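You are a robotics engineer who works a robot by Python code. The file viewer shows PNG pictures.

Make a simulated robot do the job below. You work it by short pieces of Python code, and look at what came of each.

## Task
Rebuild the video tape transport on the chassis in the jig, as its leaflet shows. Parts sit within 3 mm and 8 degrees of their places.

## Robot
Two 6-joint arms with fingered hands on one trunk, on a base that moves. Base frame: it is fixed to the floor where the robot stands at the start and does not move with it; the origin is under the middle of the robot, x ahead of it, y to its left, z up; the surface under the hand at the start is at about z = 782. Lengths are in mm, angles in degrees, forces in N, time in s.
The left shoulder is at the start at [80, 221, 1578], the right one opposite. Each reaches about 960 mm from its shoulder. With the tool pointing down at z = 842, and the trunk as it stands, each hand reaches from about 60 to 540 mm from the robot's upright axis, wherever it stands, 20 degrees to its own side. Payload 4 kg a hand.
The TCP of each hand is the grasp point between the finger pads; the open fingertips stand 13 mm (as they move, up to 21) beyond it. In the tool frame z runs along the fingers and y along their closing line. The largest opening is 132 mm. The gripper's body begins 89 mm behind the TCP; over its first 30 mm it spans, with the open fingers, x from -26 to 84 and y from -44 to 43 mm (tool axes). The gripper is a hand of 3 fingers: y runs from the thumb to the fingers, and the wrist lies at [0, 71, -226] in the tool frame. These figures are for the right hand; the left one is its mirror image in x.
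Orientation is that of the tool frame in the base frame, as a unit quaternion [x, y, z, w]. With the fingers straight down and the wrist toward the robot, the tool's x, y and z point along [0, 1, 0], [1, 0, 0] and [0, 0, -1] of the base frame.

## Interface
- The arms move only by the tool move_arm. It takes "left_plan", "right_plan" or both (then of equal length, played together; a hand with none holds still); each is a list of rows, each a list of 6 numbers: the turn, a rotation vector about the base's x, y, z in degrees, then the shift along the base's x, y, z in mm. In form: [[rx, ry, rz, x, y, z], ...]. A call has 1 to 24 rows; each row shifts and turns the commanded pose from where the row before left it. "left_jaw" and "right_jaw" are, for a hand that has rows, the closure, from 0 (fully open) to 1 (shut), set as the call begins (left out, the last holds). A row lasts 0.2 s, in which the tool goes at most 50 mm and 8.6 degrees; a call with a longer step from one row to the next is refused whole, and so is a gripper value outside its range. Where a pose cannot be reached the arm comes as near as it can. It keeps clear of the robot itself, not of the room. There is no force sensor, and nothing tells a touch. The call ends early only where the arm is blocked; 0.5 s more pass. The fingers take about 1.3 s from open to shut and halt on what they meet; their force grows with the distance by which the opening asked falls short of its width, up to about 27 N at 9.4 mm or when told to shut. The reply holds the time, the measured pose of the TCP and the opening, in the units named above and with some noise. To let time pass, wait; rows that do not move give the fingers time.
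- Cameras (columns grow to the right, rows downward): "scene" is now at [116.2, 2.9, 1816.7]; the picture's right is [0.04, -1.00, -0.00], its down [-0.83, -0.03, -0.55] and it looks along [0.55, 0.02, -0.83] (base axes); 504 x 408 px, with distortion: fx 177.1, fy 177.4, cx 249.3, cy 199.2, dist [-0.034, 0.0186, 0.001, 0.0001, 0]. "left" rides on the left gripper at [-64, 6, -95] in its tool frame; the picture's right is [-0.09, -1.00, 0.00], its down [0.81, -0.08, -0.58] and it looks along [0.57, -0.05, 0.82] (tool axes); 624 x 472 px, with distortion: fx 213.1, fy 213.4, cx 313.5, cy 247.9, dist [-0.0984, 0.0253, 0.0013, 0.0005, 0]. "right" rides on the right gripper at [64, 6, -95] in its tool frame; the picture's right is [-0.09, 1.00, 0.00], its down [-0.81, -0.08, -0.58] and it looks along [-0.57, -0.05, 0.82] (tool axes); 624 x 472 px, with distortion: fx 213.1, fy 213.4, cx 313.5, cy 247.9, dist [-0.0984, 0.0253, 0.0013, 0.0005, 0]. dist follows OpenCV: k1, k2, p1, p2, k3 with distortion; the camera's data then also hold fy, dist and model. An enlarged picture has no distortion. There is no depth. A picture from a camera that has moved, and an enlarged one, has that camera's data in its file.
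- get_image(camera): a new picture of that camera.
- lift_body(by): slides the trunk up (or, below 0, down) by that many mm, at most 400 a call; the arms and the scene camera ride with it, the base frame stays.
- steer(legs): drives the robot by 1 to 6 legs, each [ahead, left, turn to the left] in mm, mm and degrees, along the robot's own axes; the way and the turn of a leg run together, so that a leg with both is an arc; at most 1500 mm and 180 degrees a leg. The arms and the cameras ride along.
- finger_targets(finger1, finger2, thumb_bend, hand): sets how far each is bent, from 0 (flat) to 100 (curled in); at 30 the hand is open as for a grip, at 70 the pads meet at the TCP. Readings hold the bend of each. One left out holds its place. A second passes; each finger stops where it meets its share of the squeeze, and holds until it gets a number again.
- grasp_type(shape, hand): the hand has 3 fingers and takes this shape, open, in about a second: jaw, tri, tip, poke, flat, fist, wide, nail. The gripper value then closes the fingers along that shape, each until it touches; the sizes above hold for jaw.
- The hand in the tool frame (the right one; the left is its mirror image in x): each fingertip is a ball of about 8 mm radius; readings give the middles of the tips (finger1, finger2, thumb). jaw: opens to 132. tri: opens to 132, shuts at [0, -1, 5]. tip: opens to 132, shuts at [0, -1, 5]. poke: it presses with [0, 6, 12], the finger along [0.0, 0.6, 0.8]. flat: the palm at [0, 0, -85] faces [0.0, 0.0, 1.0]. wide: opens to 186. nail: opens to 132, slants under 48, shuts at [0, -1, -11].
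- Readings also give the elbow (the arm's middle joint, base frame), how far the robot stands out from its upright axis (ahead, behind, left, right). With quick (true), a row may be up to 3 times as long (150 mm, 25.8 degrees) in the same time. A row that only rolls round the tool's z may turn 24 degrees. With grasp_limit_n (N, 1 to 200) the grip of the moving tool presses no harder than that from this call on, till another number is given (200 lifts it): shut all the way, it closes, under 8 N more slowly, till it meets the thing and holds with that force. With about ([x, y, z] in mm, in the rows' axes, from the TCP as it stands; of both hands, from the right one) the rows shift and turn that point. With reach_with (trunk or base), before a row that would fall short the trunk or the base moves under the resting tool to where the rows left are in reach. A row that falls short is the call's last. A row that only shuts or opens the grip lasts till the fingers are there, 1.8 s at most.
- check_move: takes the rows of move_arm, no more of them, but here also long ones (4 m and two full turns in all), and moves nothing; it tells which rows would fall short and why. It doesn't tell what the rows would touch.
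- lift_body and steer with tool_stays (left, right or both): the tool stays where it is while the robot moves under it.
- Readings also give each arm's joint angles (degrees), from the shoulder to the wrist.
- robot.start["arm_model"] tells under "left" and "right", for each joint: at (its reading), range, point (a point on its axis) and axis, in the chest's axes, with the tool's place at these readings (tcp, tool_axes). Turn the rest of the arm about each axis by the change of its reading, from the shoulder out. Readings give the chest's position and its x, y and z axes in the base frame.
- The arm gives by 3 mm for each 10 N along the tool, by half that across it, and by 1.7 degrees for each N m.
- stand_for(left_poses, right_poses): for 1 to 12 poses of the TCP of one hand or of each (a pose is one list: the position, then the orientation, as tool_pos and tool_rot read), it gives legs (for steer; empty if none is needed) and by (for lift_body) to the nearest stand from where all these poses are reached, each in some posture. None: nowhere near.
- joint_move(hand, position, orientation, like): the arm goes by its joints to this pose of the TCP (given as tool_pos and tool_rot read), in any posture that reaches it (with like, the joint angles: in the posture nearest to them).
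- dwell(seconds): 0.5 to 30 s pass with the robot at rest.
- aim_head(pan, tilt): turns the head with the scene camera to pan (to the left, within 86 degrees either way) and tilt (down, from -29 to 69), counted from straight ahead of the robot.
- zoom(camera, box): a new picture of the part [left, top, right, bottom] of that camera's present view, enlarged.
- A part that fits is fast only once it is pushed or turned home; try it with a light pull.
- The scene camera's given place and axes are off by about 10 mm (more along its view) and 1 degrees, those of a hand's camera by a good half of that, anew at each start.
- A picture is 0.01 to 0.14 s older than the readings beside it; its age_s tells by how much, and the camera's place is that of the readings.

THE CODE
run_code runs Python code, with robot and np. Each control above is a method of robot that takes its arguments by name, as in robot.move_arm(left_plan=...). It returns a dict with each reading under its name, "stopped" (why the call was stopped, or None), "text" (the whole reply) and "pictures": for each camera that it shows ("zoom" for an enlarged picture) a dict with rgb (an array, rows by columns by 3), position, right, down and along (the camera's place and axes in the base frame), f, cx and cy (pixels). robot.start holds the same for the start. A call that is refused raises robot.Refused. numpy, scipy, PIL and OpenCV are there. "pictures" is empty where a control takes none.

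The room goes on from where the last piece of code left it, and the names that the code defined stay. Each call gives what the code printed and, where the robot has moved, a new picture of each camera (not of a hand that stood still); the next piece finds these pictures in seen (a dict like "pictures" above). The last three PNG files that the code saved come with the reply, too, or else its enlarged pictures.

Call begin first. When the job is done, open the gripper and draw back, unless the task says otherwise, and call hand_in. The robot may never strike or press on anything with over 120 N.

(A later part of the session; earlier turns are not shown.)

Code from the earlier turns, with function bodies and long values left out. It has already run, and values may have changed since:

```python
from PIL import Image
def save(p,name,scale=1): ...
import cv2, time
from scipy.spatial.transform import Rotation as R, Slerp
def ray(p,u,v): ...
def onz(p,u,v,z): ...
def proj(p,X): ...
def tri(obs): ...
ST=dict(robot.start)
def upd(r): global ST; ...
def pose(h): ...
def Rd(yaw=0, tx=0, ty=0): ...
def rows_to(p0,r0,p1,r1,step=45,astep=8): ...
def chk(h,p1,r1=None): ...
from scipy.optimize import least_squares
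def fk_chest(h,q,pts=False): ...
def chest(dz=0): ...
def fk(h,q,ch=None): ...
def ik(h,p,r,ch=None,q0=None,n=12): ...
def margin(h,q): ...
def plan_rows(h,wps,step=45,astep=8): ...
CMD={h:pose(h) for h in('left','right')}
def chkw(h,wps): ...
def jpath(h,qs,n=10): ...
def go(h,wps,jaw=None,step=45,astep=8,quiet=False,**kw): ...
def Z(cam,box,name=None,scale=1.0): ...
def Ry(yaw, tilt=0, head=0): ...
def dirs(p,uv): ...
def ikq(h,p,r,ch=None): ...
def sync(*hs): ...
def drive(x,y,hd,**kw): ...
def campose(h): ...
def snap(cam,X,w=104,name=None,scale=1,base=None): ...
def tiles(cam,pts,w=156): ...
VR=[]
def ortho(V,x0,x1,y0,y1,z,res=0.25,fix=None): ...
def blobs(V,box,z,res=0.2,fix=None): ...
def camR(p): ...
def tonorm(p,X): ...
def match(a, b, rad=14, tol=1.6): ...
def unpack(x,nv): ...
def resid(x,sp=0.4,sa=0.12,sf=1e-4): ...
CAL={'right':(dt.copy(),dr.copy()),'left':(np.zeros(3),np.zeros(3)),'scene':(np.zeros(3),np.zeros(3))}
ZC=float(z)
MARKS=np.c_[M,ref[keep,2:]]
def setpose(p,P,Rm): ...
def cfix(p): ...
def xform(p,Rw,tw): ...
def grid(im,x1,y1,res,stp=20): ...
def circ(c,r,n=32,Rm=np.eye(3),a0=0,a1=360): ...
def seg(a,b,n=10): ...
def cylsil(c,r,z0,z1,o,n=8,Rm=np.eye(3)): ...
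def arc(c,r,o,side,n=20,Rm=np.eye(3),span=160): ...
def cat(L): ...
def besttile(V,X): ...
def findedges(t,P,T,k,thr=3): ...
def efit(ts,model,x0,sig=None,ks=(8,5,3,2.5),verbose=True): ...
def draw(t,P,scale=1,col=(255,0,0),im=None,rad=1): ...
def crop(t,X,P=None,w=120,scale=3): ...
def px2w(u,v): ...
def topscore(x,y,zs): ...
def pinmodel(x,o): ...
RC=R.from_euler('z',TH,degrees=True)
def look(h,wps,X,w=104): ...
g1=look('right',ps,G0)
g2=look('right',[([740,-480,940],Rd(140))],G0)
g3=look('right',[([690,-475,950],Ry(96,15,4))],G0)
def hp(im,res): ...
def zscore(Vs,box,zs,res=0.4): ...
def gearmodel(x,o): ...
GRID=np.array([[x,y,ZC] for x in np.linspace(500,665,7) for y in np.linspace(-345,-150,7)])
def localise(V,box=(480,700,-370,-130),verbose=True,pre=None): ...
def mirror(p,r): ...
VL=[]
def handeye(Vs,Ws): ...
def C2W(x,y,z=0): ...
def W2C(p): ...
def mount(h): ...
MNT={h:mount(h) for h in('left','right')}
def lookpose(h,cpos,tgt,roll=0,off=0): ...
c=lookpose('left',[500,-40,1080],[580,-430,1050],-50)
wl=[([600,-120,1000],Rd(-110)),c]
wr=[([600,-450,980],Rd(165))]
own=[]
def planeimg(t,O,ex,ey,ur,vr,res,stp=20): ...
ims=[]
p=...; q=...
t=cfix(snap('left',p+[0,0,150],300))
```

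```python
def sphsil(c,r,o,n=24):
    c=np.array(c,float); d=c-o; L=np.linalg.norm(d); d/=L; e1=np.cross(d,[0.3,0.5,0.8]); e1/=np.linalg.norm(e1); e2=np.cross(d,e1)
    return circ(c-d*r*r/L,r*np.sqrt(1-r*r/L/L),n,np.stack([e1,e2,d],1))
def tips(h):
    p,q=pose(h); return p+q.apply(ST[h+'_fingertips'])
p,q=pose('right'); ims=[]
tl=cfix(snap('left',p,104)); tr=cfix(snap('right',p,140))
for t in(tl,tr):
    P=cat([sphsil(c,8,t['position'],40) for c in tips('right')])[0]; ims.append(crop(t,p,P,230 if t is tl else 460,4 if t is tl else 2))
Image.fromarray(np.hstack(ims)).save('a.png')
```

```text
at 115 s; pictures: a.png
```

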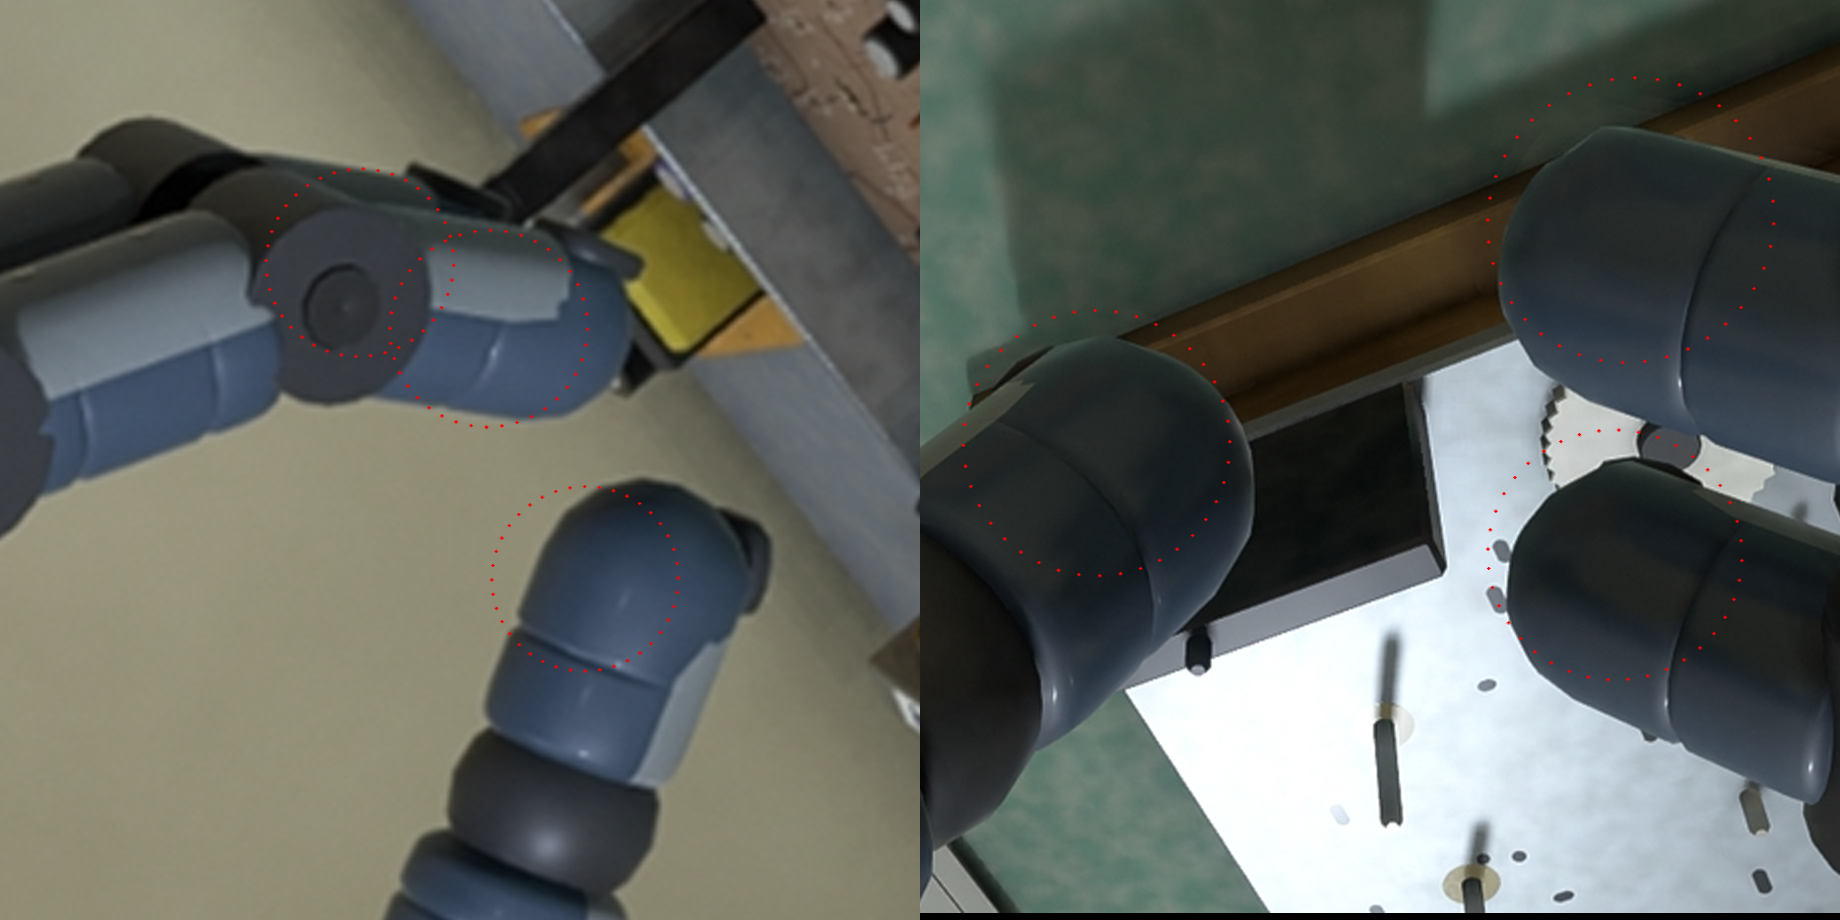

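```python
def obspose(h,tgt,az,el,dist,roll=0,off=0):
    # az: heading of the view direction
    d=np.array([np.cos(np.radians(az))*np.cos(np.radians(el)),np.sin(np.radians(az))*np.cos(np.radians(el)),-np.sin(np.radians(el))])
    return lookpose(h,np.array(tgt,float)-d*dist,tgt,roll,off)
T0=C2W(0,0,40)
for az in (-25,-40,-55):
  for roll in (-40,-20,0,20):
    c=obspose('left',T0,az,22,290,roll); Q=c[0]+c[1].apply([[12,82,13],[-12,82,13],[0,-84,13]]); print(az,roll,c[0],ikq('left',*c),Q[:,2].min())
```

```text
-25 -40 [ 494.72 -177.31  914.91] [-40, -35, 0, 108, -21, -57, -40] 858.5982844511344
-25 -20 [ 495.36 -175.76  914.74] [-59, -33, 0, 107, -39, -71, -30] 881.5742770222547
-25 0 [ 496.19 -174.34  915.1 ] [-73, -29, 0, 103, -52, -86, -30] 893.5942621893869
-25 20 [ 497.1  -173.22  915.97] None 870.2833445343622
-40 -40 [ 516.74 -142.07  914.91] [-12, -32, 0, 107, -1, -50, -92] 858.5982844511344
-40 -20 [ 517.76 -140.74  914.74] [-29, -35, 0, 108, -29, -45, -71] 881.5742770222548
-40 0 [ 518.93 -139.59  915.1 ] [-49, -35, 0, 106, -57, -54, -50] 893.5942621893869
-40 20 [ 520.1  -138.74  915.97] None 870.2833445343622
-55 -40 [ 547.13 -113.74  914.91] [3, -24, 0, 102, 14, -57, -127] 858.5982844511344
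-55 -20 [ 548.46 -112.72  914.74] [-5, -30, 0, 106, 4, -39, -128] 881.5742770222547
-55 0 [ 549.89 -111.9   915.1 ] [-15, -34, 0, 105, -21, -21, -112] 893.5942621893869
-55 20 [ 551.24 -111.38  915.97] None 870.2833445343622
at 115 s; pictures: none, as the robot has not moved
```

```python
sync()
OBS1=obspose('left',T0,-40,22,290,-10)
wl=[([480,-100,1000],Ry(-125,30,-40)),OBS1]; wr=[([620,-400,980],Rd(110)),([640,-243,960],Rd(100)),([640,-243,885],Rd(100))]
print(chkw('left',wl),chkw('right',wr))
go('left',wl); go('right',wr); upd(robot.dwell(seconds=0.5))
Wl=localise(tiles('left',GRID,130)); Wr=localise(tiles('right',GRID,180))
def wsnap(W_,X,w=104):
    Rw,tw=W_['T']; Xr=Rw.T@(np.array(X)-tw); b=dict(campose(W_['cam'])); b['cam']=W_['cam']
    return xform(cfix(snap(W_['cam'],Xr,w,base=cfix(b))),Rw,tw)
p,q=Wr['wtcp']; tl=wsnap(Wl,p,104); tr=wsnap(Wr,p,140); TT=p+q.apply(ST['right_fingertips']); ims=[]
for t in(tl,tr):
    P=cat([sphsil(c,8,t['position'],40) for c in TT])[0]; ims.append(crop(t,p,P,306 if t is tl else 459,3 if t is tl else 2))
Image.fromarray(np.hstack(ims)).save('a.png'); print(ST['right_fingertips'])
```

```text
every row is in reach
left fingertips at the last pose, as now bent (base frame): [[462.0, -192.0, 912.0], [478.0, -204.0, 925.0], [568.0, -87.0, 903.0]] every row is in reach
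right fingertips at the last pose, as now bent (base frame): [[625.0, -228.0, 878.0], [648.0, -224.0, 878.0], [642.0, -259.0, 880.0]]
left at [ 515.3 -141.4  914.1] err [-3.04 -1.27 -0.75] [-0.07  0.06  0.35] w 131.9 q [-42.4, -35.9, 0.0, 107.7, -45.6, -50.0, -55.3] t 118.5
right at [ 640.6 -240.3  883.8] err [ 0.6  2.7 -1.2] [-0.24  0.09  0.21] w 17.5 q [-39.8, 8.3, 0.0, 70.5, -33.3, -101.6, -56.8] t 122.2
left marks 33 med 0.014 max 0.44 dcam [-1.17  1.2  -0.31] drot [-0.11  0.07 -0.08] dtcp [-1.33  1.   -0.29]
right marks 25 med 0.018 max 0.29 dcam [ 1.38  0.77 -1.02] drot [-0.05  0.01 -0.02] dtcp [ 1.38  0.65 -1.03]
[[12.4, 15.7, 5.3], [-12.0, 16.5, 3.9], [0.7, -17.0, 3.5]]
at 123 s; pictures: scene, right, left, a.png
```

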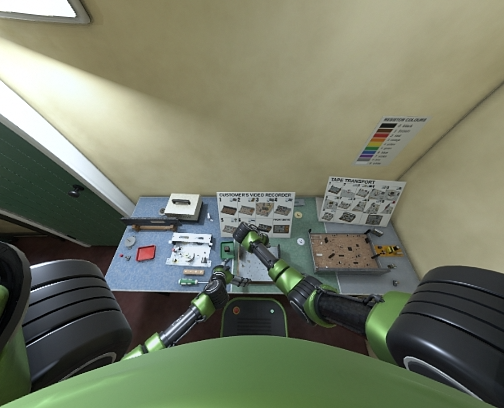

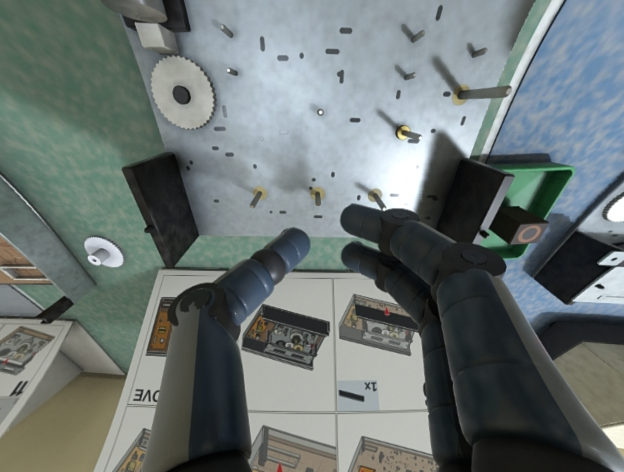

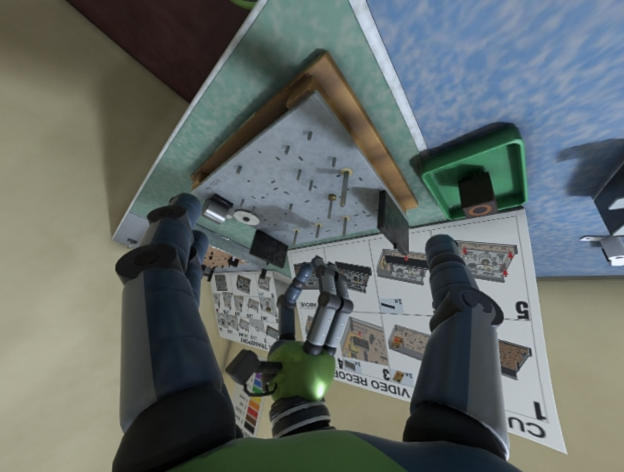

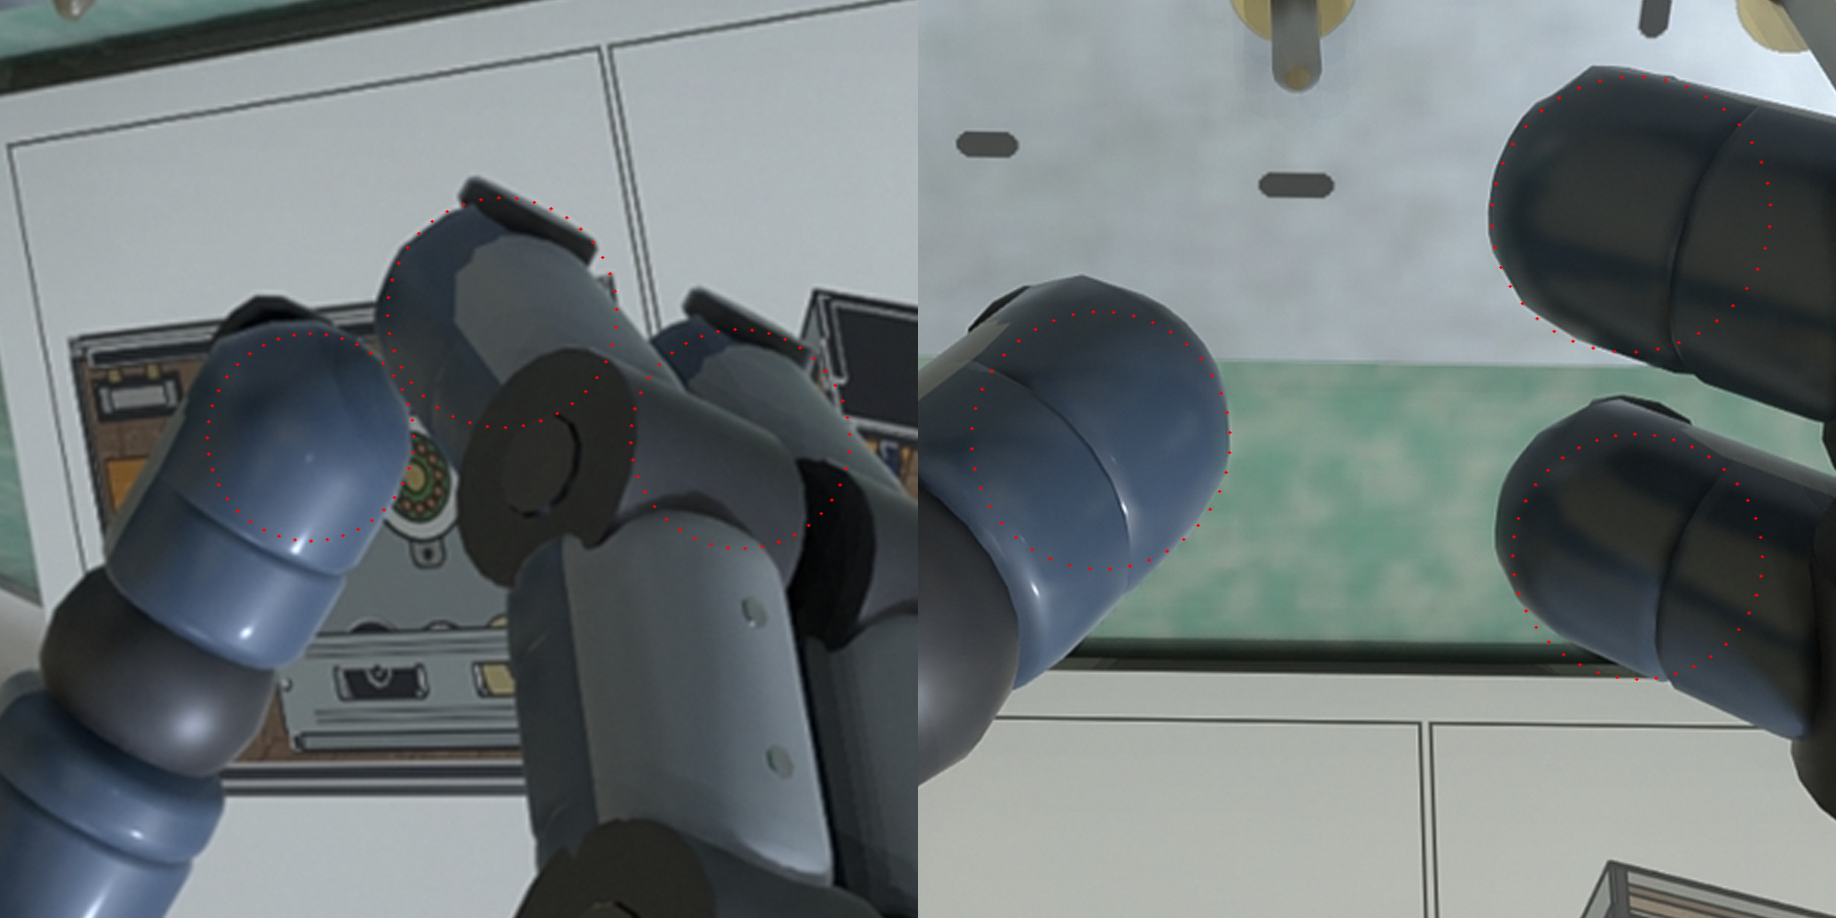

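```python
a=snap('right',pose('right')[0],260); print(a['cx'],a['cy'],a['f'])
Image.fromarray(np.vstack([np.hstack([own[0],a['rgb']]),np.hstack([(own[0]//2+a['rgb']//2),own[1]])])).save('a.png')
print(proj(cfix(a),pose('right')[0]),proj(a,pose('right')[0]))
```

```text
309.0 240.3 483.1
[[340.48 241.01]] [[311.84 236.65]]
at 123 s; pictures: a.png
```

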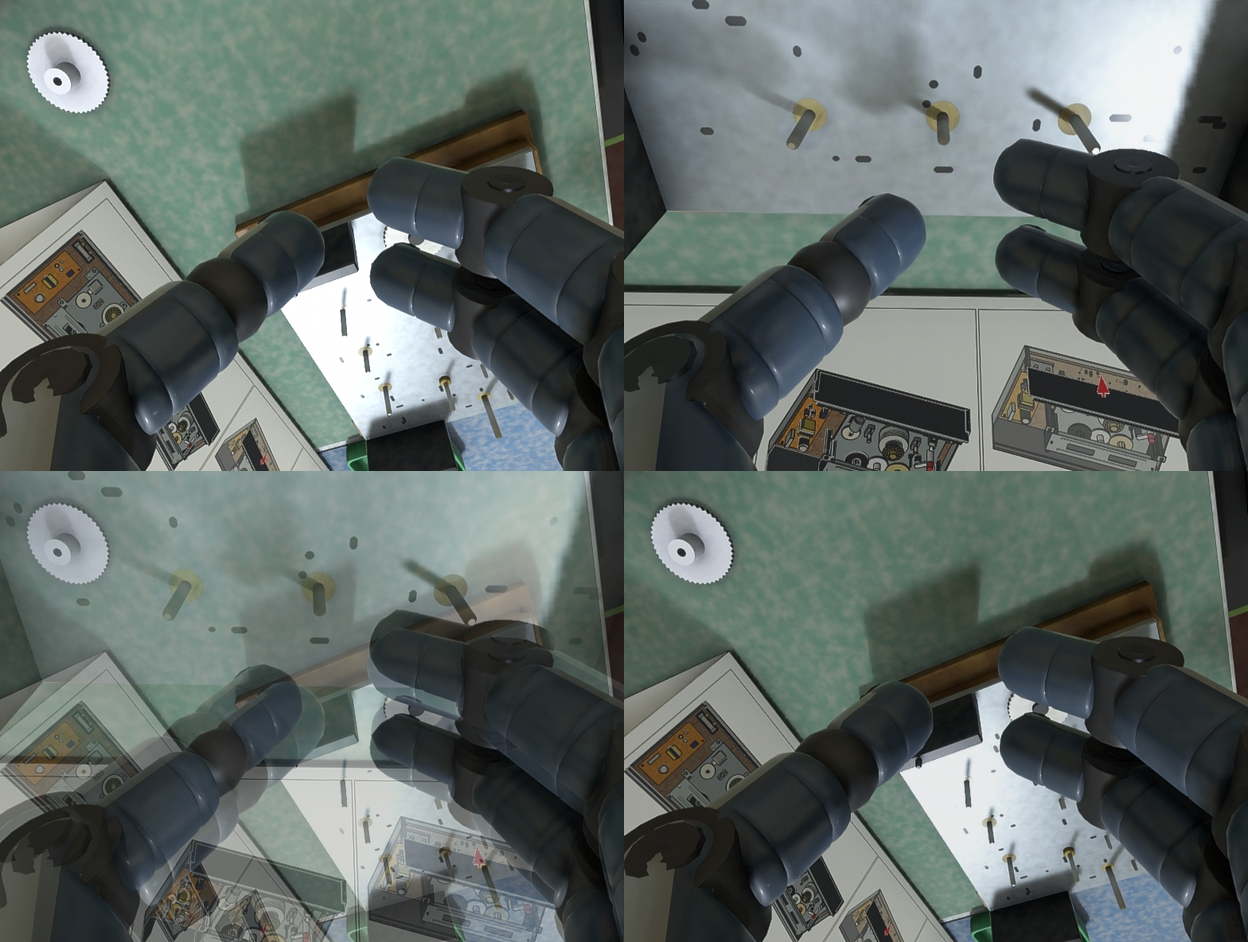

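```python
def camtool(h):
    b=campose(h); p,q=pose(h); return q.inv().apply(b['position']-p),p,b['position']
print(camtool('right'))
for j in (0.5,0.88,0.7,0.88):
    r=upd(robot.move_arm(right_plan=[[0]*6],right_jaw=j)); print(j,'move',camtool('right'),ST['right_fingertips'][0],r['pictures'].keys())
    upd(robot.dwell(seconds=0.5)); print(j,'dwell',camtool('right'),ST['right_fingertips'][0])
print([V['tcp'][1].inv().apply(V['tiles'][0]['position']-V['tcp'][0]) for V in VR[:3]])
```

```text
(array([ 65.79,   5.15, -95.47]), array([ 642.4, -239.6,  884.6]), array([ 576.9, -245.8,  980.2]))
0.5 move (array([ 65.8 ,   5.05, -95.37]), array([ 642.4, -239.5,  884.6]), array([ 576.9, -245.8,  980.1])) [12.3, 40.4, 5.0] dict_keys([])
0.5 dwell (array([ 65.8 ,   5.05, -95.47]), array([ 642.4, -239.5,  884.5]), array([ 576.9, -245.8,  980.1])) [12.3, 40.4, 5.0]
0.88 move (array([ 65.8 ,   5.05, -95.47]), array([ 642.4, -239.5,  884.5]), array([ 576.9, -245.8,  980.1])) [12.2, 15.6, 4.3] dict_keys([])
0.88 dwell (array([ 65.8 ,   5.05, -95.47]), array([ 642.4, -239.5,  884.5]), array([ 576.9, -245.8,  980.1])) [12.5, 16.1, 4.8]
0.7 move (array([ 65.8 ,   5.05, -95.37]), array([ 642.4, -239.5,  884.6]), array([ 576.9, -245.8,  980.1])) [11.7, 27.4, 6.1] dict_keys([])
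0.7 dwell (array([ 65.8 ,   5.05, -95.47]), array([ 642.4, -239.5,  884.5]), array([ 576.9, -245.8,  980.1])) [11.3, 27.8, 5.7]
0.88 move (array([ 65.8 ,   5.05, -95.47]), array([ 642.4, -239.5,  884.5]), array([ 576.9, -245.8,  980.1])) [11.7, 14.9, 5.7] dict_keys([])
0.88 dwell (array([ 65.8 ,   5.05, -95.47]), array([ 642.4, -239.5,  884.5]), array([ 576.9, -245.8,  980.1])) [11.9, 15.8, 4.5]
[array([ 63.48,   5.67, -95.46]), array([ 61.78,   5.7 , -94.42]), array([ 62.16,   6.25, -95.54])]
at 130 s; pictures: scene
```

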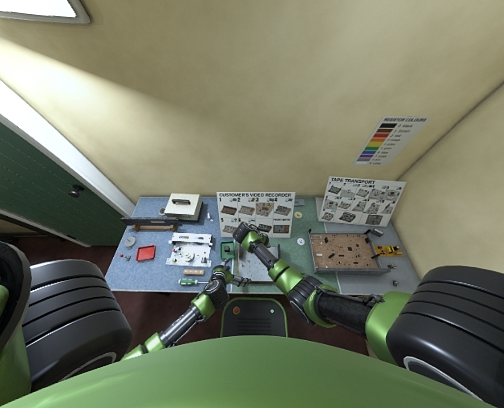

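```python
NOM={}
for h,Vs,sx in(('right',VR,64),('left',VL,-64)):
    NOM[h]=(np.array([sx,6,-95.]),R.concatenate([V['tcp'][1].inv()*R.from_matrix(camR(V['tiles'][0])) for V in Vs]).mean())
    print(h,np.mean([V['tcp'][1].inv().apply(V['tiles'][0]['position']-V['tcp'][0]) for V in Vs],0),np.array([(NOM[h][1].inv()*V['tcp'][1].inv()*R.from_matrix(camR(V['tiles'][0]))).as_rotvec(degrees=True) for V in Vs]).std(0))
    MNT[h]=(NOM[h][0]+NOM[h][1].apply(CAL[h][0]),NOM[h][1]*R.from_rotvec(CAL[h][1],degrees=True))
def tool_of(t):
    # tool pose from a corrected camera
    h=t['cam']; r=R.from_matrix(camR(t))*MNT[h][1].inv(); return t['position']-r.apply(MNT[h][0]),r
def base_of(cam):
    b=dict(campose(cam)); b['cam']=cam; return cfix(b)
def hpose(h): return tool_of(base_of(h))
def sync(*hs):
    for h in hs or ('left','right'): CMD[h]=hpose(h)
def snap(cam,X,w=104,name=None,scale=1,base=None):
    b=base or base_of(cam); u,v=proj(b,X)[0]; Hh,Ww=b['rgb'].shape[:2]; hh=w*Hh/Ww
    u=np.clip(u,w/2,Ww-w/2); v=np.clip(v,hh/2,Hh-hh/2)
    p=dict(Z(cam,[u-w/2,v-hh/2,u+w/2,v+hh/2],name,scale)); p['cam']=cam
    return cfix(p)
def tiles(cam,pts,w=156,pre=None):
    b=base_of(cam); Hh,Ww=b['rgb'].shape[:2]; uv=proj(b if pre is None else xform(b,*pre),pts); hh=w*Hh/Ww
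    ok=(uv[:,0]>0)&(uv[:,0]<Ww)&(uv[:,1]>0)&(uv[:,1]<Hh); uv=uv[ok]
    lo=np.maximum(uv.min(0)-8,0); hi=np.minimum(uv.max(0)+8,[Ww,Hh])
    nx=max(1,int(np.ceil((hi[0]-lo[0]-12)/(w-12)))); ny=max(1,int(np.ceil((hi[1]-lo[1]-12)/(hh-12))))
    out=[]
    for x in (np.linspace(lo[0],hi[0]-w,nx) if nx>1 else [(lo[0]+hi[0]-w)/2]):
        for y in (np.linspace(lo[1],hi[1]-hh,ny) if ny>1 else [(lo[1]+hi[1]-hh)/2]):
            x=float(np.clip(x,0,Ww-w)); y=float(np.clip(y,0,Hh-hh))
            p=dict(Z(cam,[x,y,x+w,y+hh])); p['cam']=cam; out.append(cfix(p))
    return dict(cam=cam,tiles=out,base=b,tcp=tool_of(b) if cam!='scene' else None)
def nudge(h,d,rv=(0,0,0),n=1,wait=2,**kw):
    rows=[list(map(float,np.r_[rv,d]/n))]*n+[[0]*6]*wait
    r=upd(robot.move_arm(**{h+'_plan':rows},**kw)); p,q=CMD[h]; CMD[h]=(p+d,R.from_rotvec(rv,degrees=True)*q); return r
MK3=np.c_[MARKS[:,:2],np.full(len(MARKS),ZC)]
def wtool(h,w=200):
    return localise(tiles(h,MK3,w),verbose=False)
W0=wtool('right'); prev=W0['wtcp']; pr_=pose('right')[0]
for d in ([0,0,-5],[1,0,0],[-1,0,0],[0,1,0],[0,-1,0],[0,-.5,0],[0,0,-5],[0,0,-5],[0,0,10]):
    nudge('right',np.array(d,float)); W1=wtool('right'); cur=W1['wtcp']
    print(d,'true',cur[0]-prev[0],'rot',(cur[1]*prev[1].inv()).as_rotvec(degrees=True),'read',pose('right')[0]-pr_,'camerr',cur[0]-W1['tcp'][0],W1['n']); prev=cur; pr_=pose('right')[0]
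Image.new('RGB',(8,8)).save('a.png')
```

```text
right [ 62.94   6.7  -95.3 ] [0.1  0.08 0.08]
left [-63.11   6.53 -95.27] [0.08 0.08 0.07]
[0, 0, -5] true [ 0.06 -0.28 -4.46] rot [ 0.    0.01 -0.  ] read [-1.1 -2.1 -4.4] camerr [ 0.75  0.02 -0.29] 24
[1, 0, 0] true [-0.05 -0.37 -0.59] rot [-0.01  0.    0.  ] read [-0.2 -1.2 -0.8] camerr [1.48 0.77 0.04] 23
[-1, 0, 0] true [-0.29  0.55 -0.58] rot [ 0.   -0.01  0.  ] read [-0.1  0.6 -2.1] camerr [ 0.88 -0.81 -1.74] 24
[0, 1, 0] true [0.06 0.03 0.06] rot [ 0. -0. -0.] read [0.1 0.  0.1] camerr [ 0.93 -0.78 -1.79] 23
[0, -1, 0] true [-1.06 -0.65 -0.16] rot [0.01 0.01 0.02] read [-1.4  0.3  1.2] camerr [ 0.9  -0.42 -0.79] 23
[0, -0.5, 0] true [ 0.07 -0.3   0.19] rot [-0.01 -0.   -0.02] read [ 0.1 -0.2  0.1] camerr [ 0.88 -0.58 -0.69] 24
[0, 0, -5] true [ 0.2  -0.26 -4.59] rot [-0.02  0.06 -0.01] read [ 0.2  0.7 -4.5] camerr [ 0.51 -0.35  0.42] 23
[0, 0, -5] true [-0.27  0.32 -4.94] rot [-0.03 -0.01 -0.  ] read [-0.7 -0.9 -4.7] camerr [ 0.05  0.4  -0.54] 22
[0, 0, 10] true [-0.34 -0.55  9.76] rot [ 0.05 -0.01  0.02] read [ 1.2 -0.2  9.7] camerr [-0.59  0.24 -0.91] 23
at 136 s; pictures: scene, right, a.png
```

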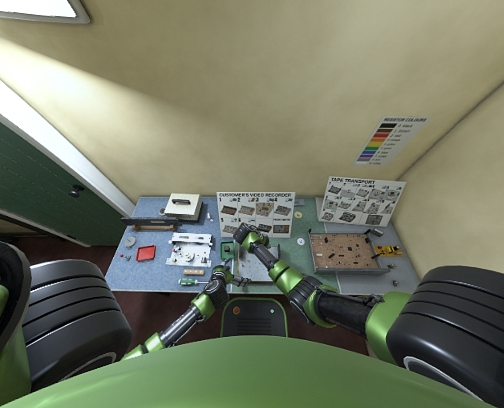

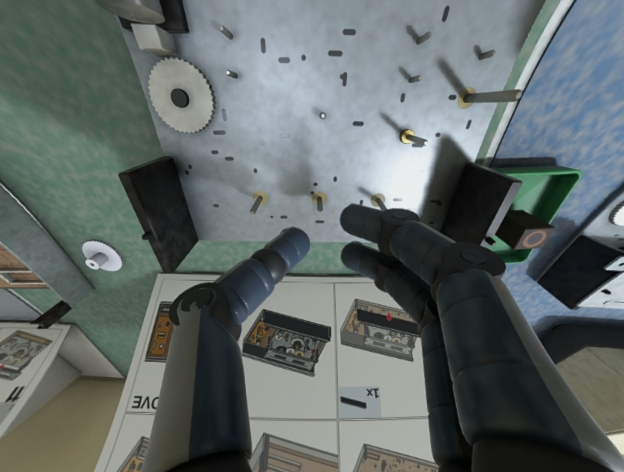

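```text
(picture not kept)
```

```python
def go(h,wps,jaw=None,step=45,astep=8,quiet=False,**kw):
    rows,end=plan_rows(h,wps,step,astep); r=None
    for i in range(0,len(rows),24):
        a={h+'_plan':rows[i:i+24]}
        if jaw is not None: a[h+'_jaw']=jaw
        r=upd(robot.move_arm(**a,**kw))
        if r.get('stopped'): break
    p,q=hpose(h); e=p-end[0]; ea=(q*end[1].inv()).as_rotvec(degrees=True)
    if r.get('stopped'): CMD[h]=(p,q); print(r['text']); raise RuntimeError('stopped')
    CMD[h]=end
    if not quiet: print(h,'at',p,'err',e,ea,'w',ST[h+'_gripper_width'],'q',np.round(ST[h+'_joint angles']).astype(int).tolist(),'t',ST['time_s'])
    return r
sync()
go('right',[([640,-243,960],Rd(100)),([700,-480,980],Rd(94))],jaw=0.0)
v1=snap('right',[780,-480,800],330); save(v1,'a.png',2)
go('right',[([820,-520,1120],Rd(120))])
v2=snap('right',[900,-470,850],330); save(v2,'b.png',2)
```

```text
right at [ 698.63 -481.47  979.52] err [-1.37 -1.47 -0.48] [-0.2   0.26 -0.19] w 131.5 q [-4, -1, 0, 98, -40, -98, -92] t 138.5
right at [ 820.63 -519.01 1119.55] err [ 0.63  0.99 -0.45] [ 0.08 -0.21 -0.34] w 131.5 q [4, 15, 0, 101, -34, -93, -129] t 140.5
at 140 s; pictures: scene, right, a.png, b.png
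```

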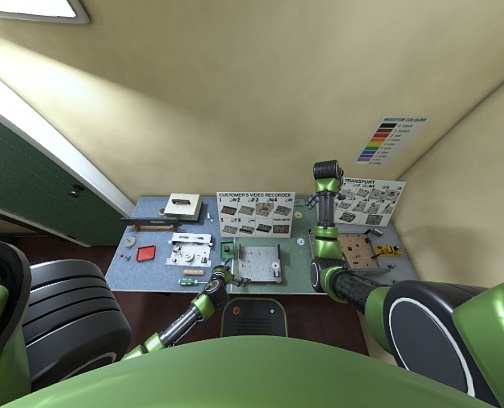

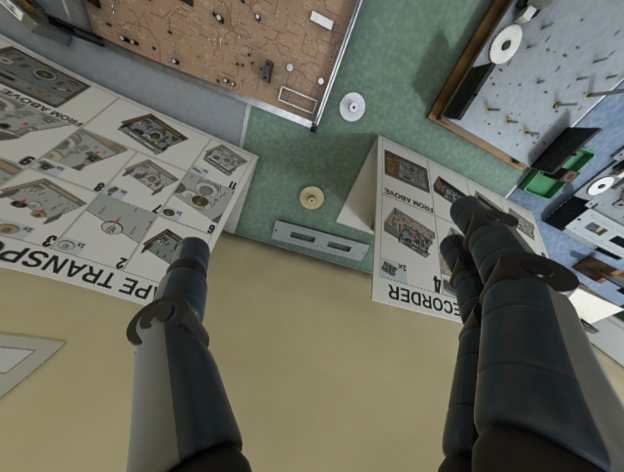

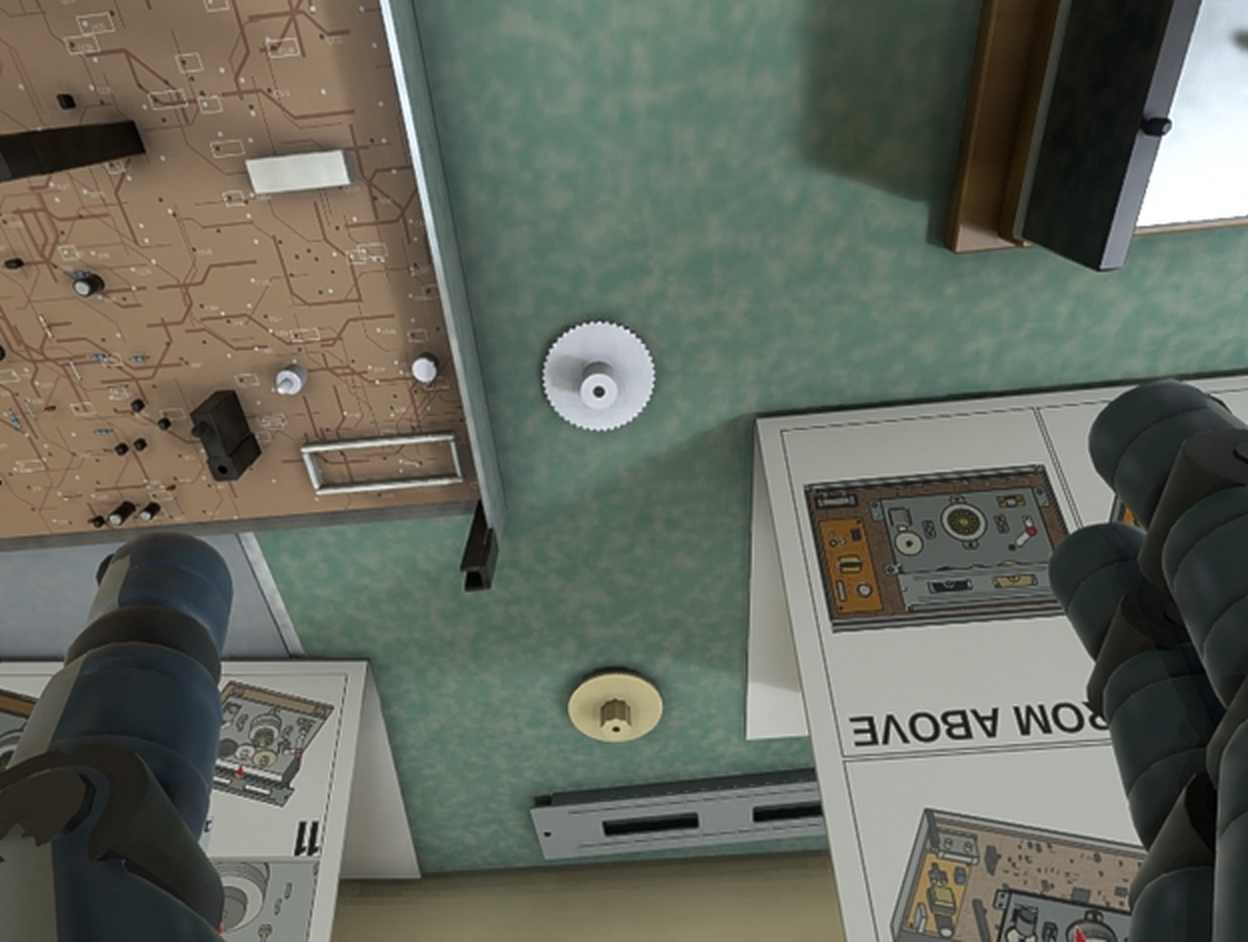

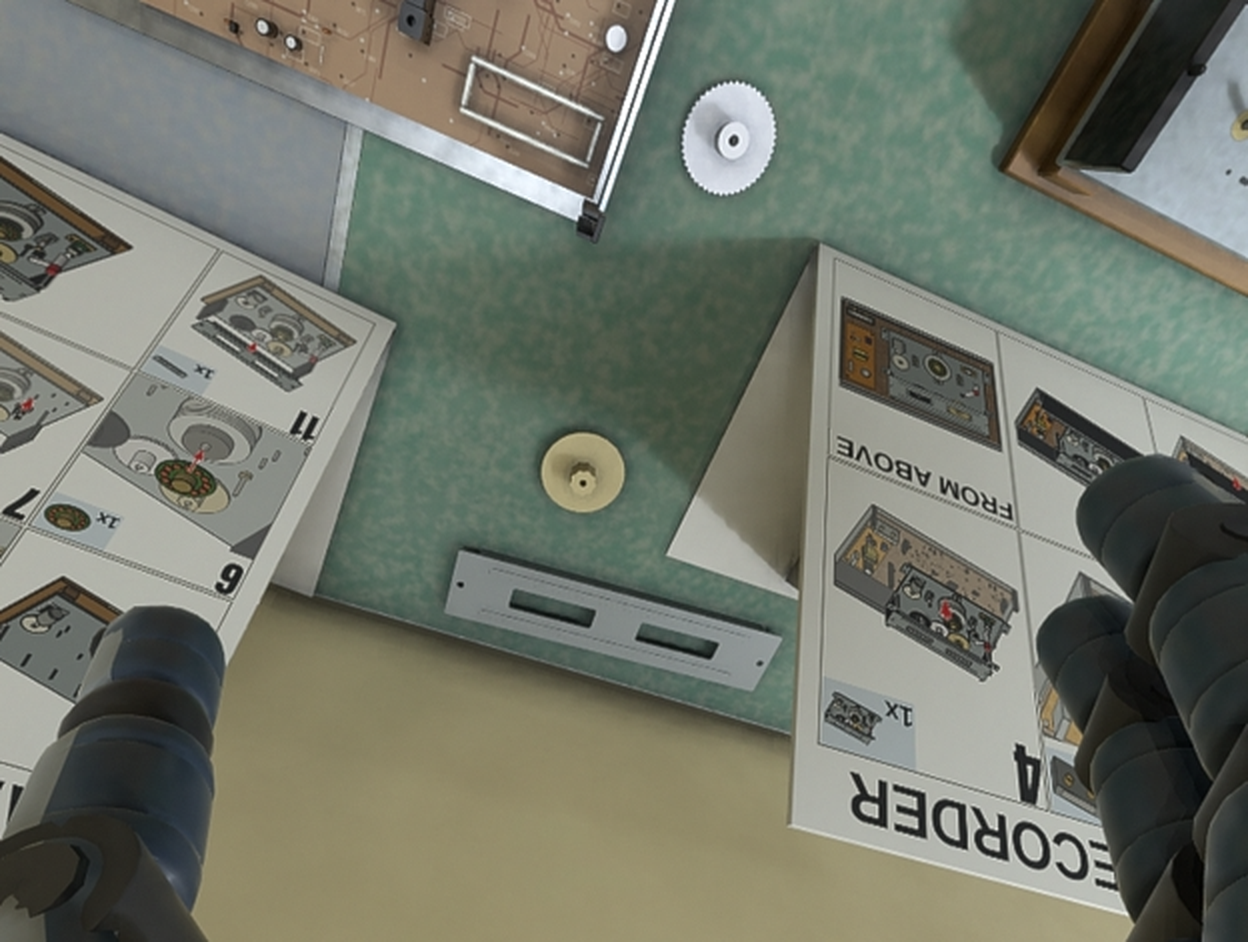

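```python
def T_(p): 
    c=W2C(p); return np.array([c[0],c[1],np.array(p)[2]])
def F_(x,y,z): return C2W(x,y,z-ZC)
def hgt(t,base,u,v):
    o,d=ray(t,u,v); s=((np.array(base)[:2]-o[:2])@d[:2])/(d[:2]@d[:2]); return o+d*s
def t2(n,a,b,A=None,B=None,sc=2):
    X,e=tri([(A or v1,a[0]/sc,a[1]/sc),(B or v2,b[0]/sc,b[1]/sc)]); print(n,X,'C',T_(X),e); return X
t2('gear',(598,391),(733,141)); t2('beige',(616,729),(582,483)); t2('plate holeR',(547,833),(460,584))
t2('post top',(476,580),(590,226)); t2('pegR',(1166,126),(1198,69)); t2('wallR back top',(1113,267),(1130,171))
t2('stand1 front',(755,418),(819,243)); t2('stand1 back',(746,738),(667,554)); t2('stand2 front',(368,660),(396,324)); t2('stand2 back',(421,877),(315,595))
t2('block top',(220,470),(412,20))
for n,(u,v) in dict(vcr_base=(507,510),vcr_base2=(418,10),wall=(700,860),wall2=(450,875)).items(): print(n,T_(onz(v1,u/2,v/2,782)))
for z in (820,830,840): print('vcr wall top',z,T_(onz(v1,390/2,10/2,z)),T_(onz(v2,665/2,10/2,z)))
print('wall',T_(onz(v2,780/2,735/2,782)),T_(onz(v2,320/2,598/2,782)))
o,d=ray(v2,790/2,826/2); 
for s in (230,250,270,290): print('top',T_(o+d*s))
```

```text
gear [ 740.77 -487.53  798.12] C [  84.27 -250.55  798.12] [1.3, 1.3]
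beige [ 921.41 -483.3   803.61] C [ 264.78 -258.69  803.61] [0.78, 0.78]
plate holeR [1022.99 -526.28  792.56] C [ 363.19 -308.51  792.56] [1.02, 1.02]
post top [ 795.84 -535.59  844.67] C [ 135.93 -302.27  844.67] [0.88, 0.88]
pegR [ 652.47 -346.6   859.85] C [   5.83 -103.91  859.85] [0.27, 0.27]
wallR back top [ 686.35 -342.99  855.47] C [  39.87 -102.62  855.47] [1.02, 1.02]
stand1 front [ 759.19 -422.74  784.54] C [ 107.08 -187.17  784.54] [1.29, 1.29]
stand1 back [ 950.43 -409.74  785.27] C [ 298.77 -187.29  785.27] [1.15, 1.15]
stand2 front [ 886.03 -609.76  785.95] C [ 220.84 -382.43  785.95] [1.17, 1.17]
stand2 back [1073.72 -612.49  787.94] C [ 407.9  -397.99  787.94] [1.39, 1.39]
block top [ 760.56 -631.61  819.  ] C [  94.16 -395.65  819.  ] [1.69, 1.69]
vcr_base [ 141.57 -298.48  782.  ]
vcr_base2 [ -38.84 -296.66  782.  ]
wall [ 415.34 -215.62  782.  ]
wall2 [ 415.68 -382.61  782.  ]
vcr wall top 820 [ -37.1  -297.13  820.  ] [  56.29 -298.76  820.  ]
vcr wall top 830 [ -36.43 -294.97  830.  ] [  57.54 -299.21  830.  ]
vcr wall top 840 [ -35.76 -292.8   840.  ] [  58.78 -299.65  840.  ]
wall [416.57 -36.1  782.  ] [ 414.11 -394.35  782.  ]
top [ 241.25 -201.01 1065.87]
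top [ 253.09 -190.99 1053.25]
top [ 264.93 -180.97 1040.63]
top [ 276.78 -170.95 1028.01]
at 140 s; pictures: none, as the robot has not moved
```

```python
ENV={}
def addbox(n,x0,x1,y0,y1,z0,z1,yaw=0):
    ENV[n]=(F_((x0+x1)/2,(y0+y1)/2,(z0+z1)/2),(RC*R.from_euler('z',yaw,degrees=True)).as_matrix(),np.abs([x1-x0,y1-y0,z1-z0])/2.)
def addstand(n,x,y,yaw):
    Ry_=RC*R.from_euler('z',yaw,degrees=True); O=F_(x,y,782)
    ENV[n+'base']=(O+Ry_.apply([96,0,1.5]),Ry_.as_matrix(),np.array([96,211,1.5]))
    Rb=Ry_*R.from_euler('y',29.5,degrees=True)
    ENV[n+'board']=(O+Rb.apply([1.5,0,155]),Rb.as_matrix(),np.array([3,211,155.]))
    ENV[n+'strut']=(O+Ry_.apply([150,0,110]),Ry_.as_matrix(),np.array([42,4,110.]))
addstand('s1',107,23,0); addstand('s2',202,-592,-5)
addbox('table',-205,415,-880,880,750,782); addbox('wall',415,500,-1500,2000,0,2500); addbox('wallR',-2000,500,-1000,-900,0,2500)
addbox('jig',-155,45,-122,122,782,ZC); addbox('wL',-32,40,105,113,ZC,863); addbox('wR',-32,40,-113,-105,ZC,863)
addbox('pegL',2,7,107,111,860,870); addbox('pegR',2,7,-111,-107,860,870)
addbox('motor',-125,-88,-108,-75,ZC,846); addbox('cam',-88,-46,-108,-67,ZC,828)
addbox('vcr',-95,140,-660,-296,782,826); addbox('vcrpost',130,143,-308,-296,782,848); addbox('vcrfront',-108,-90,-665,-293,782,885)
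addbox('capstan',-58,-46,46,58,ZC,843); addbox('armP',-74,-68,88,94,ZC,855)
addbox('gtray',-35,70,135,215,782,803); addbox('cube',5,35,160,190,782,815)
def handspheres(h,yt):
    I=lambda v:np.interp(yt,[8,15,40,74],v); L=[]
    def chain(pts,rs,n=3):
        for a,b,ra,rb in zip(pts[:-1],pts[1:],rs[:-1],rs[1:]):
            for s in np.linspace(0,1,n+1): L.append(np.r_[np.array(a)+(np.array(b)-a)*s,ra+(rb-ra)*s])
    for x in(12,-12): chain([[x,yt,5.3],[x,I([22,28,50,76]),I([-3,-4,-7,-12])],[x,I([37,41,54,66]),I([-36,-38,-42,-50])],[x,29,-88]],[8.7,9.5,11,11])
    chain([[0,-yt-1,4.5],[0,-I([23,29,50,76]),I([-11,-12,-13,-14])],[0,-I([49,52,62,72]),I([-38,-40,-45,-52])],[0,-33,-85]],[9.2,10.5,12,13])
    for x in(-8,8): L+= [np.array([x,-20,-118,33.]),np.array([x,14,-118,33.])]
    L+=[np.array([70,3,-105,25.]),np.array([45,0,-125,20.]),np.array([62,0,-140,14.]),np.array([0,15,-158,39.]),np.array([0,38,-185,37.]),np.array([0,71,-226,52.])]
    L=np.array(L); 
    if h=='left': L[:,0]*=-1
    return L
def clear(h,p,r,q=None,yt=74,ch=None,skip=(),extra=None):
    L=handspheres(h,yt)
    if extra is not None: L=np.vstack([L,extra])
    P=np.array(p)+r.apply(L[:,:3]); rad=L[:,3]; names=['finger']*36+['palm']*4+['camera']*3+['wrist']*3+['load']*(len(L)-46)
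    if q is not None:
        _,_,J=fk(h,q,ch); s=np.linspace(0,1,9)[:,None]
        P=np.vstack([P,J[5]+(J[3]-J[5])*s,J[3]+(J[1]-J[3])*s]); rad=np.r_[rad,np.linspace(44,68,9),np.full(9,68)]; names+=['fore']*9+['upper']*9
    out=[]
    for n,(c,Rm,hs) in ENV.items():
        if n in skip: continue
        d=np.abs((P-c)@Rm)-hs; d=np.linalg.norm(np.maximum(d,0),axis=1)+np.minimum(d.max(1),0)-rad; i=d.argmin(); out.append((round(float(d[i]),1),n,names[i]))
    return sorted(out)
def ev(h,p,r,yt=25,ch=None,skip=('table',),q0=None,k=3):
    s=ik(h,p,r,ch,q0=ST[h+'_joint angles'] if q0 is None else q0)
    if not s: return None
    return np.round(s[0]).astype(int).tolist(),clear(h,p,r,s[0],yt,ch,skip)[:k]
def pathcheck(h,wps,yt=74,skip=(),extra=None,ch=None,start=None,q0=None):
    p0,r0=start or CMD[h]; q=ST[h+'_joint angles'] if q0 is None else q0; out=[]
    for p1,r1 in wps:
        p1=p0 if p1 is None else np.array(p1,float); r1=r0 if r1 is None else r1
        rv=(r1*r0.inv()).as_rotvec(); n=max(1,int(np.linalg.norm(p1-p0)/15),int(np.degrees(np.linalg.norm(rv))/6)); best=None; mg=999
        for s in np.linspace(0,1,n+1)[1:]:
            p=p0+(p1-p0)*s; r=R.from_rotvec(rv*s)*r0; so=ik(h,p,r,ch,q0=q)
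            if so: q=so[0]; mg=min(mg,margin(h,q))
            else: mg=-1
            c=clear(h,p,r,q,yt,ch,skip,extra)[0]
            if best is None or c<best: best=c
        out.append((best,round(mg))); p0,r0=p1,r1
    return out
for yaw in (94,130,150,160,170): print(yaw,ev('right',[738.7,-487.7,804],Rd(yaw)),ev('right',[639.5,-243.3,838],Rd(yaw),skip=('jig',)))
```

```text
94 ([-2, 15, 0, 46, -43, -70, -69], [(-9.2, 'vcr', 'finger'), (25.1, 's1board', 'finger'), (28.1, 's1base', 'finger')]) ([-39, 13, 0, 56, -30, -96, -47], [(25.6, 'capstan', 'finger'), (39.9, 'wR', 'finger'), (40.0, 'pegR', 'finger')])
130 ([-1, 7, 0, 58, -45, -48, -100], [(-0.8, 'vcr', 'finger'), (2.8, 'vcrpost', 'finger'), (39.4, 's1board', 'finger')]) ([-41, 6, 0, 66, -41, -79, -74], [(17.0, 'capstan', 'finger'), (42.0, 'table', 'finger'), (50.1, 'wR', 'finger')])
150 ([2, 4, 0, 61, -36, -35, -124], [(2.2, 'vcrpost', 'finger'), (8.8, 'vcr', 'finger'), (47.5, 's1board', 'finger')]) ([-41, 2, 0, 70, -42, -67, -90], [(16.6, 'capstan', 'finger'), (42.0, 'table', 'finger'), (56.5, 'armP', 'finger')])
160 ([4, 3, 0, 63, -26, -30, -142], [(10.7, 'vcrpost', 'finger'), (15.7, 'vcr', 'finger'), (52.1, 's1board', 'finger')]) ([-40, 0, 0, 73, -42, -60, -98], [(16.4, 'capstan', 'finger'), (42.0, 'table', 'finger'), (58.6, 'armP', 'finger')])
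170 ([6, 2, 0, 63, -11, -26, -164], [(19.9, 'vcrpost', 'finger'), (23.4, 'vcr', 'finger'), (56.8, 's1board', 'finger')]) ([-39, -2, 0, 74, -40, -53, -108], [(19.1, 'capstan', 'finger'), (42.0, 'table', 'finger'), (55.7, 'cam', 'finger')])
at 140 s; pictures: none, as the robot has not moved
```

```python
def treg(A,B,c,half=60,res=0.4,z=782,verbose=True):
    # shift camera B so that the bench texture agrees with view A
    for it in range(2):
        box=(c[0]-half,c[0]+half,c[1]-half,c[1]+half); a0=ortho(A,*box,z,res); b0=ortho(B,*box,z,res); a=hp(a0,res); b=hp(b0,res)
        w=int(9/res); S=int((5 if it==0 else 1.5)/res)+1; M_=[]
        for i in range(w+S,a.shape[0]-w-S,w):
            for j in range(w+S,a.shape[1]-w-S,w):
                if a0[i-w:i+w,j-w:j+w].sum(2).min()<20 or b0[i-w-S:i+w+S,j-w-S:j+w+S].sum(2).min()<20: continue
                pa=a[i-w:i+w,j-w:j+w]
                if np.abs(pa).max()>5.5*np.median(np.abs(pa))*1.5: continue
                m=cv2.matchTemplate(b[i-w-S:i+w+S,j-w-S:j+w+S],pa,cv2.TM_CCOEFF_NORMED); v,u=np.unravel_index(m.argmax(),m.shape)
                if m.max()<0.8 or not(0<v<2*S and 0<u<2*S): continue
                dv=0.5*(m[v-1,u]-m[v+1,u])/(m[v-1,u]-2*m[v,u]+m[v+1,u]); du=0.5*(m[v,u-1]-m[v,u+1])/(m[v,u-1]-2*m[v,u]+m[v,u+1])
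                M_.append([box[1]-i*res,box[3]-j*res,box[1]-(i+v+dv-S)*res,box[3]-(j+u+du-S)*res])
        M_=np.array(M_)
        if len(M_)<4: print('treg: too few',len(M_)); return B
        X=np.c_[M_[:,:2],np.full(len(M_),z)]; n=tonorm(B,np.c_[M_[:,2:],np.full(len(M_),z)]); P0=B['position']; R0_=camR(B); dist=np.linalg.norm(X.mean(0)-P0)
        def f(x):
            cc=(X-P0-x[:3])@(R.from_rotvec(x[3:],degrees=True).as_matrix()@R0_); return np.r_[((cc[:,:2]/cc[:,2:]-n)*dist/0.08).ravel(),x[:3]/3,x[3:]/0.1]
        s=least_squares(f,np.zeros(6),loss='cauchy' if it else 'soft_l1',f_scale=2); x=s.x
        B=setpose(B,P0+x[:3],R.from_rotvec(x[3:],degrees=True).as_matrix()@R0_)
        if verbose and it==0: print('treg',len(M_),x,'med',round(np.median(np.abs(s.fun[:-6]))*0.08,3))
    return B
Gp=np.array([738.7,-487.7])
sync(); w=[([740,-488,980],Rd(164)),([*Gp,850],Rd(164))]; print(pathcheck('right',w,30))
go('right',w,jaw=0.72)
g4=snap('right',[*Gp,790],170); save(g4,'a.png',1.5)
gs=[g4]+[treg(g4,g,Gp) for g in(g1,g2,g3)]
def gearmodel(x,o):
    return cat([circ([x[0],x[1],x[2]],x[3],32),circ([x[0],x[1],x[2]],x[4],16),arc([x[0],x[1],x[5]],x[3],o,'near',12,span=120)])
f=efit(gs,gearmodel,[*Gp,803,7,2.3,788.5],ks=(10,6,3,2))
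print(ST['right_fingertips'])
```

```text
[((106.2, 's1board', 'finger'), 10), ((25.1, 'vcrpost', 'finger'), 10)]
right at [ 736.89 -488.74  851.17] err [-1.81 -1.04  1.17] [-0.44  0.18 -0.17] w 36.0 q [5, -2, 0, 77, -16, -37, -156] t 142.8
treg 43 [-9.93 15.14 -3.88 -2.68 -2.32 -1.62] med 0.384
treg 35 [-0.43  3.43  3.31 -0.31 -0.03 -0.44] med 0.226
treg 45 [-12.65   9.87  -8.05  -0.71  -2.65  -1.47] med 0.512
fit [ 739.14 -487.83  803.92    6.87    2.31  785.22] sd [0.05 0.06 0.15 0.03 0.05 0.31] n 95 med px 0.15 inl 0.77
[[12.2, 25.8, 4.8], [-10.8, 26.0, 5.1], [0.1, -26.6, 4.1]]
at 143 s; pictures: scene, right, a.png
```

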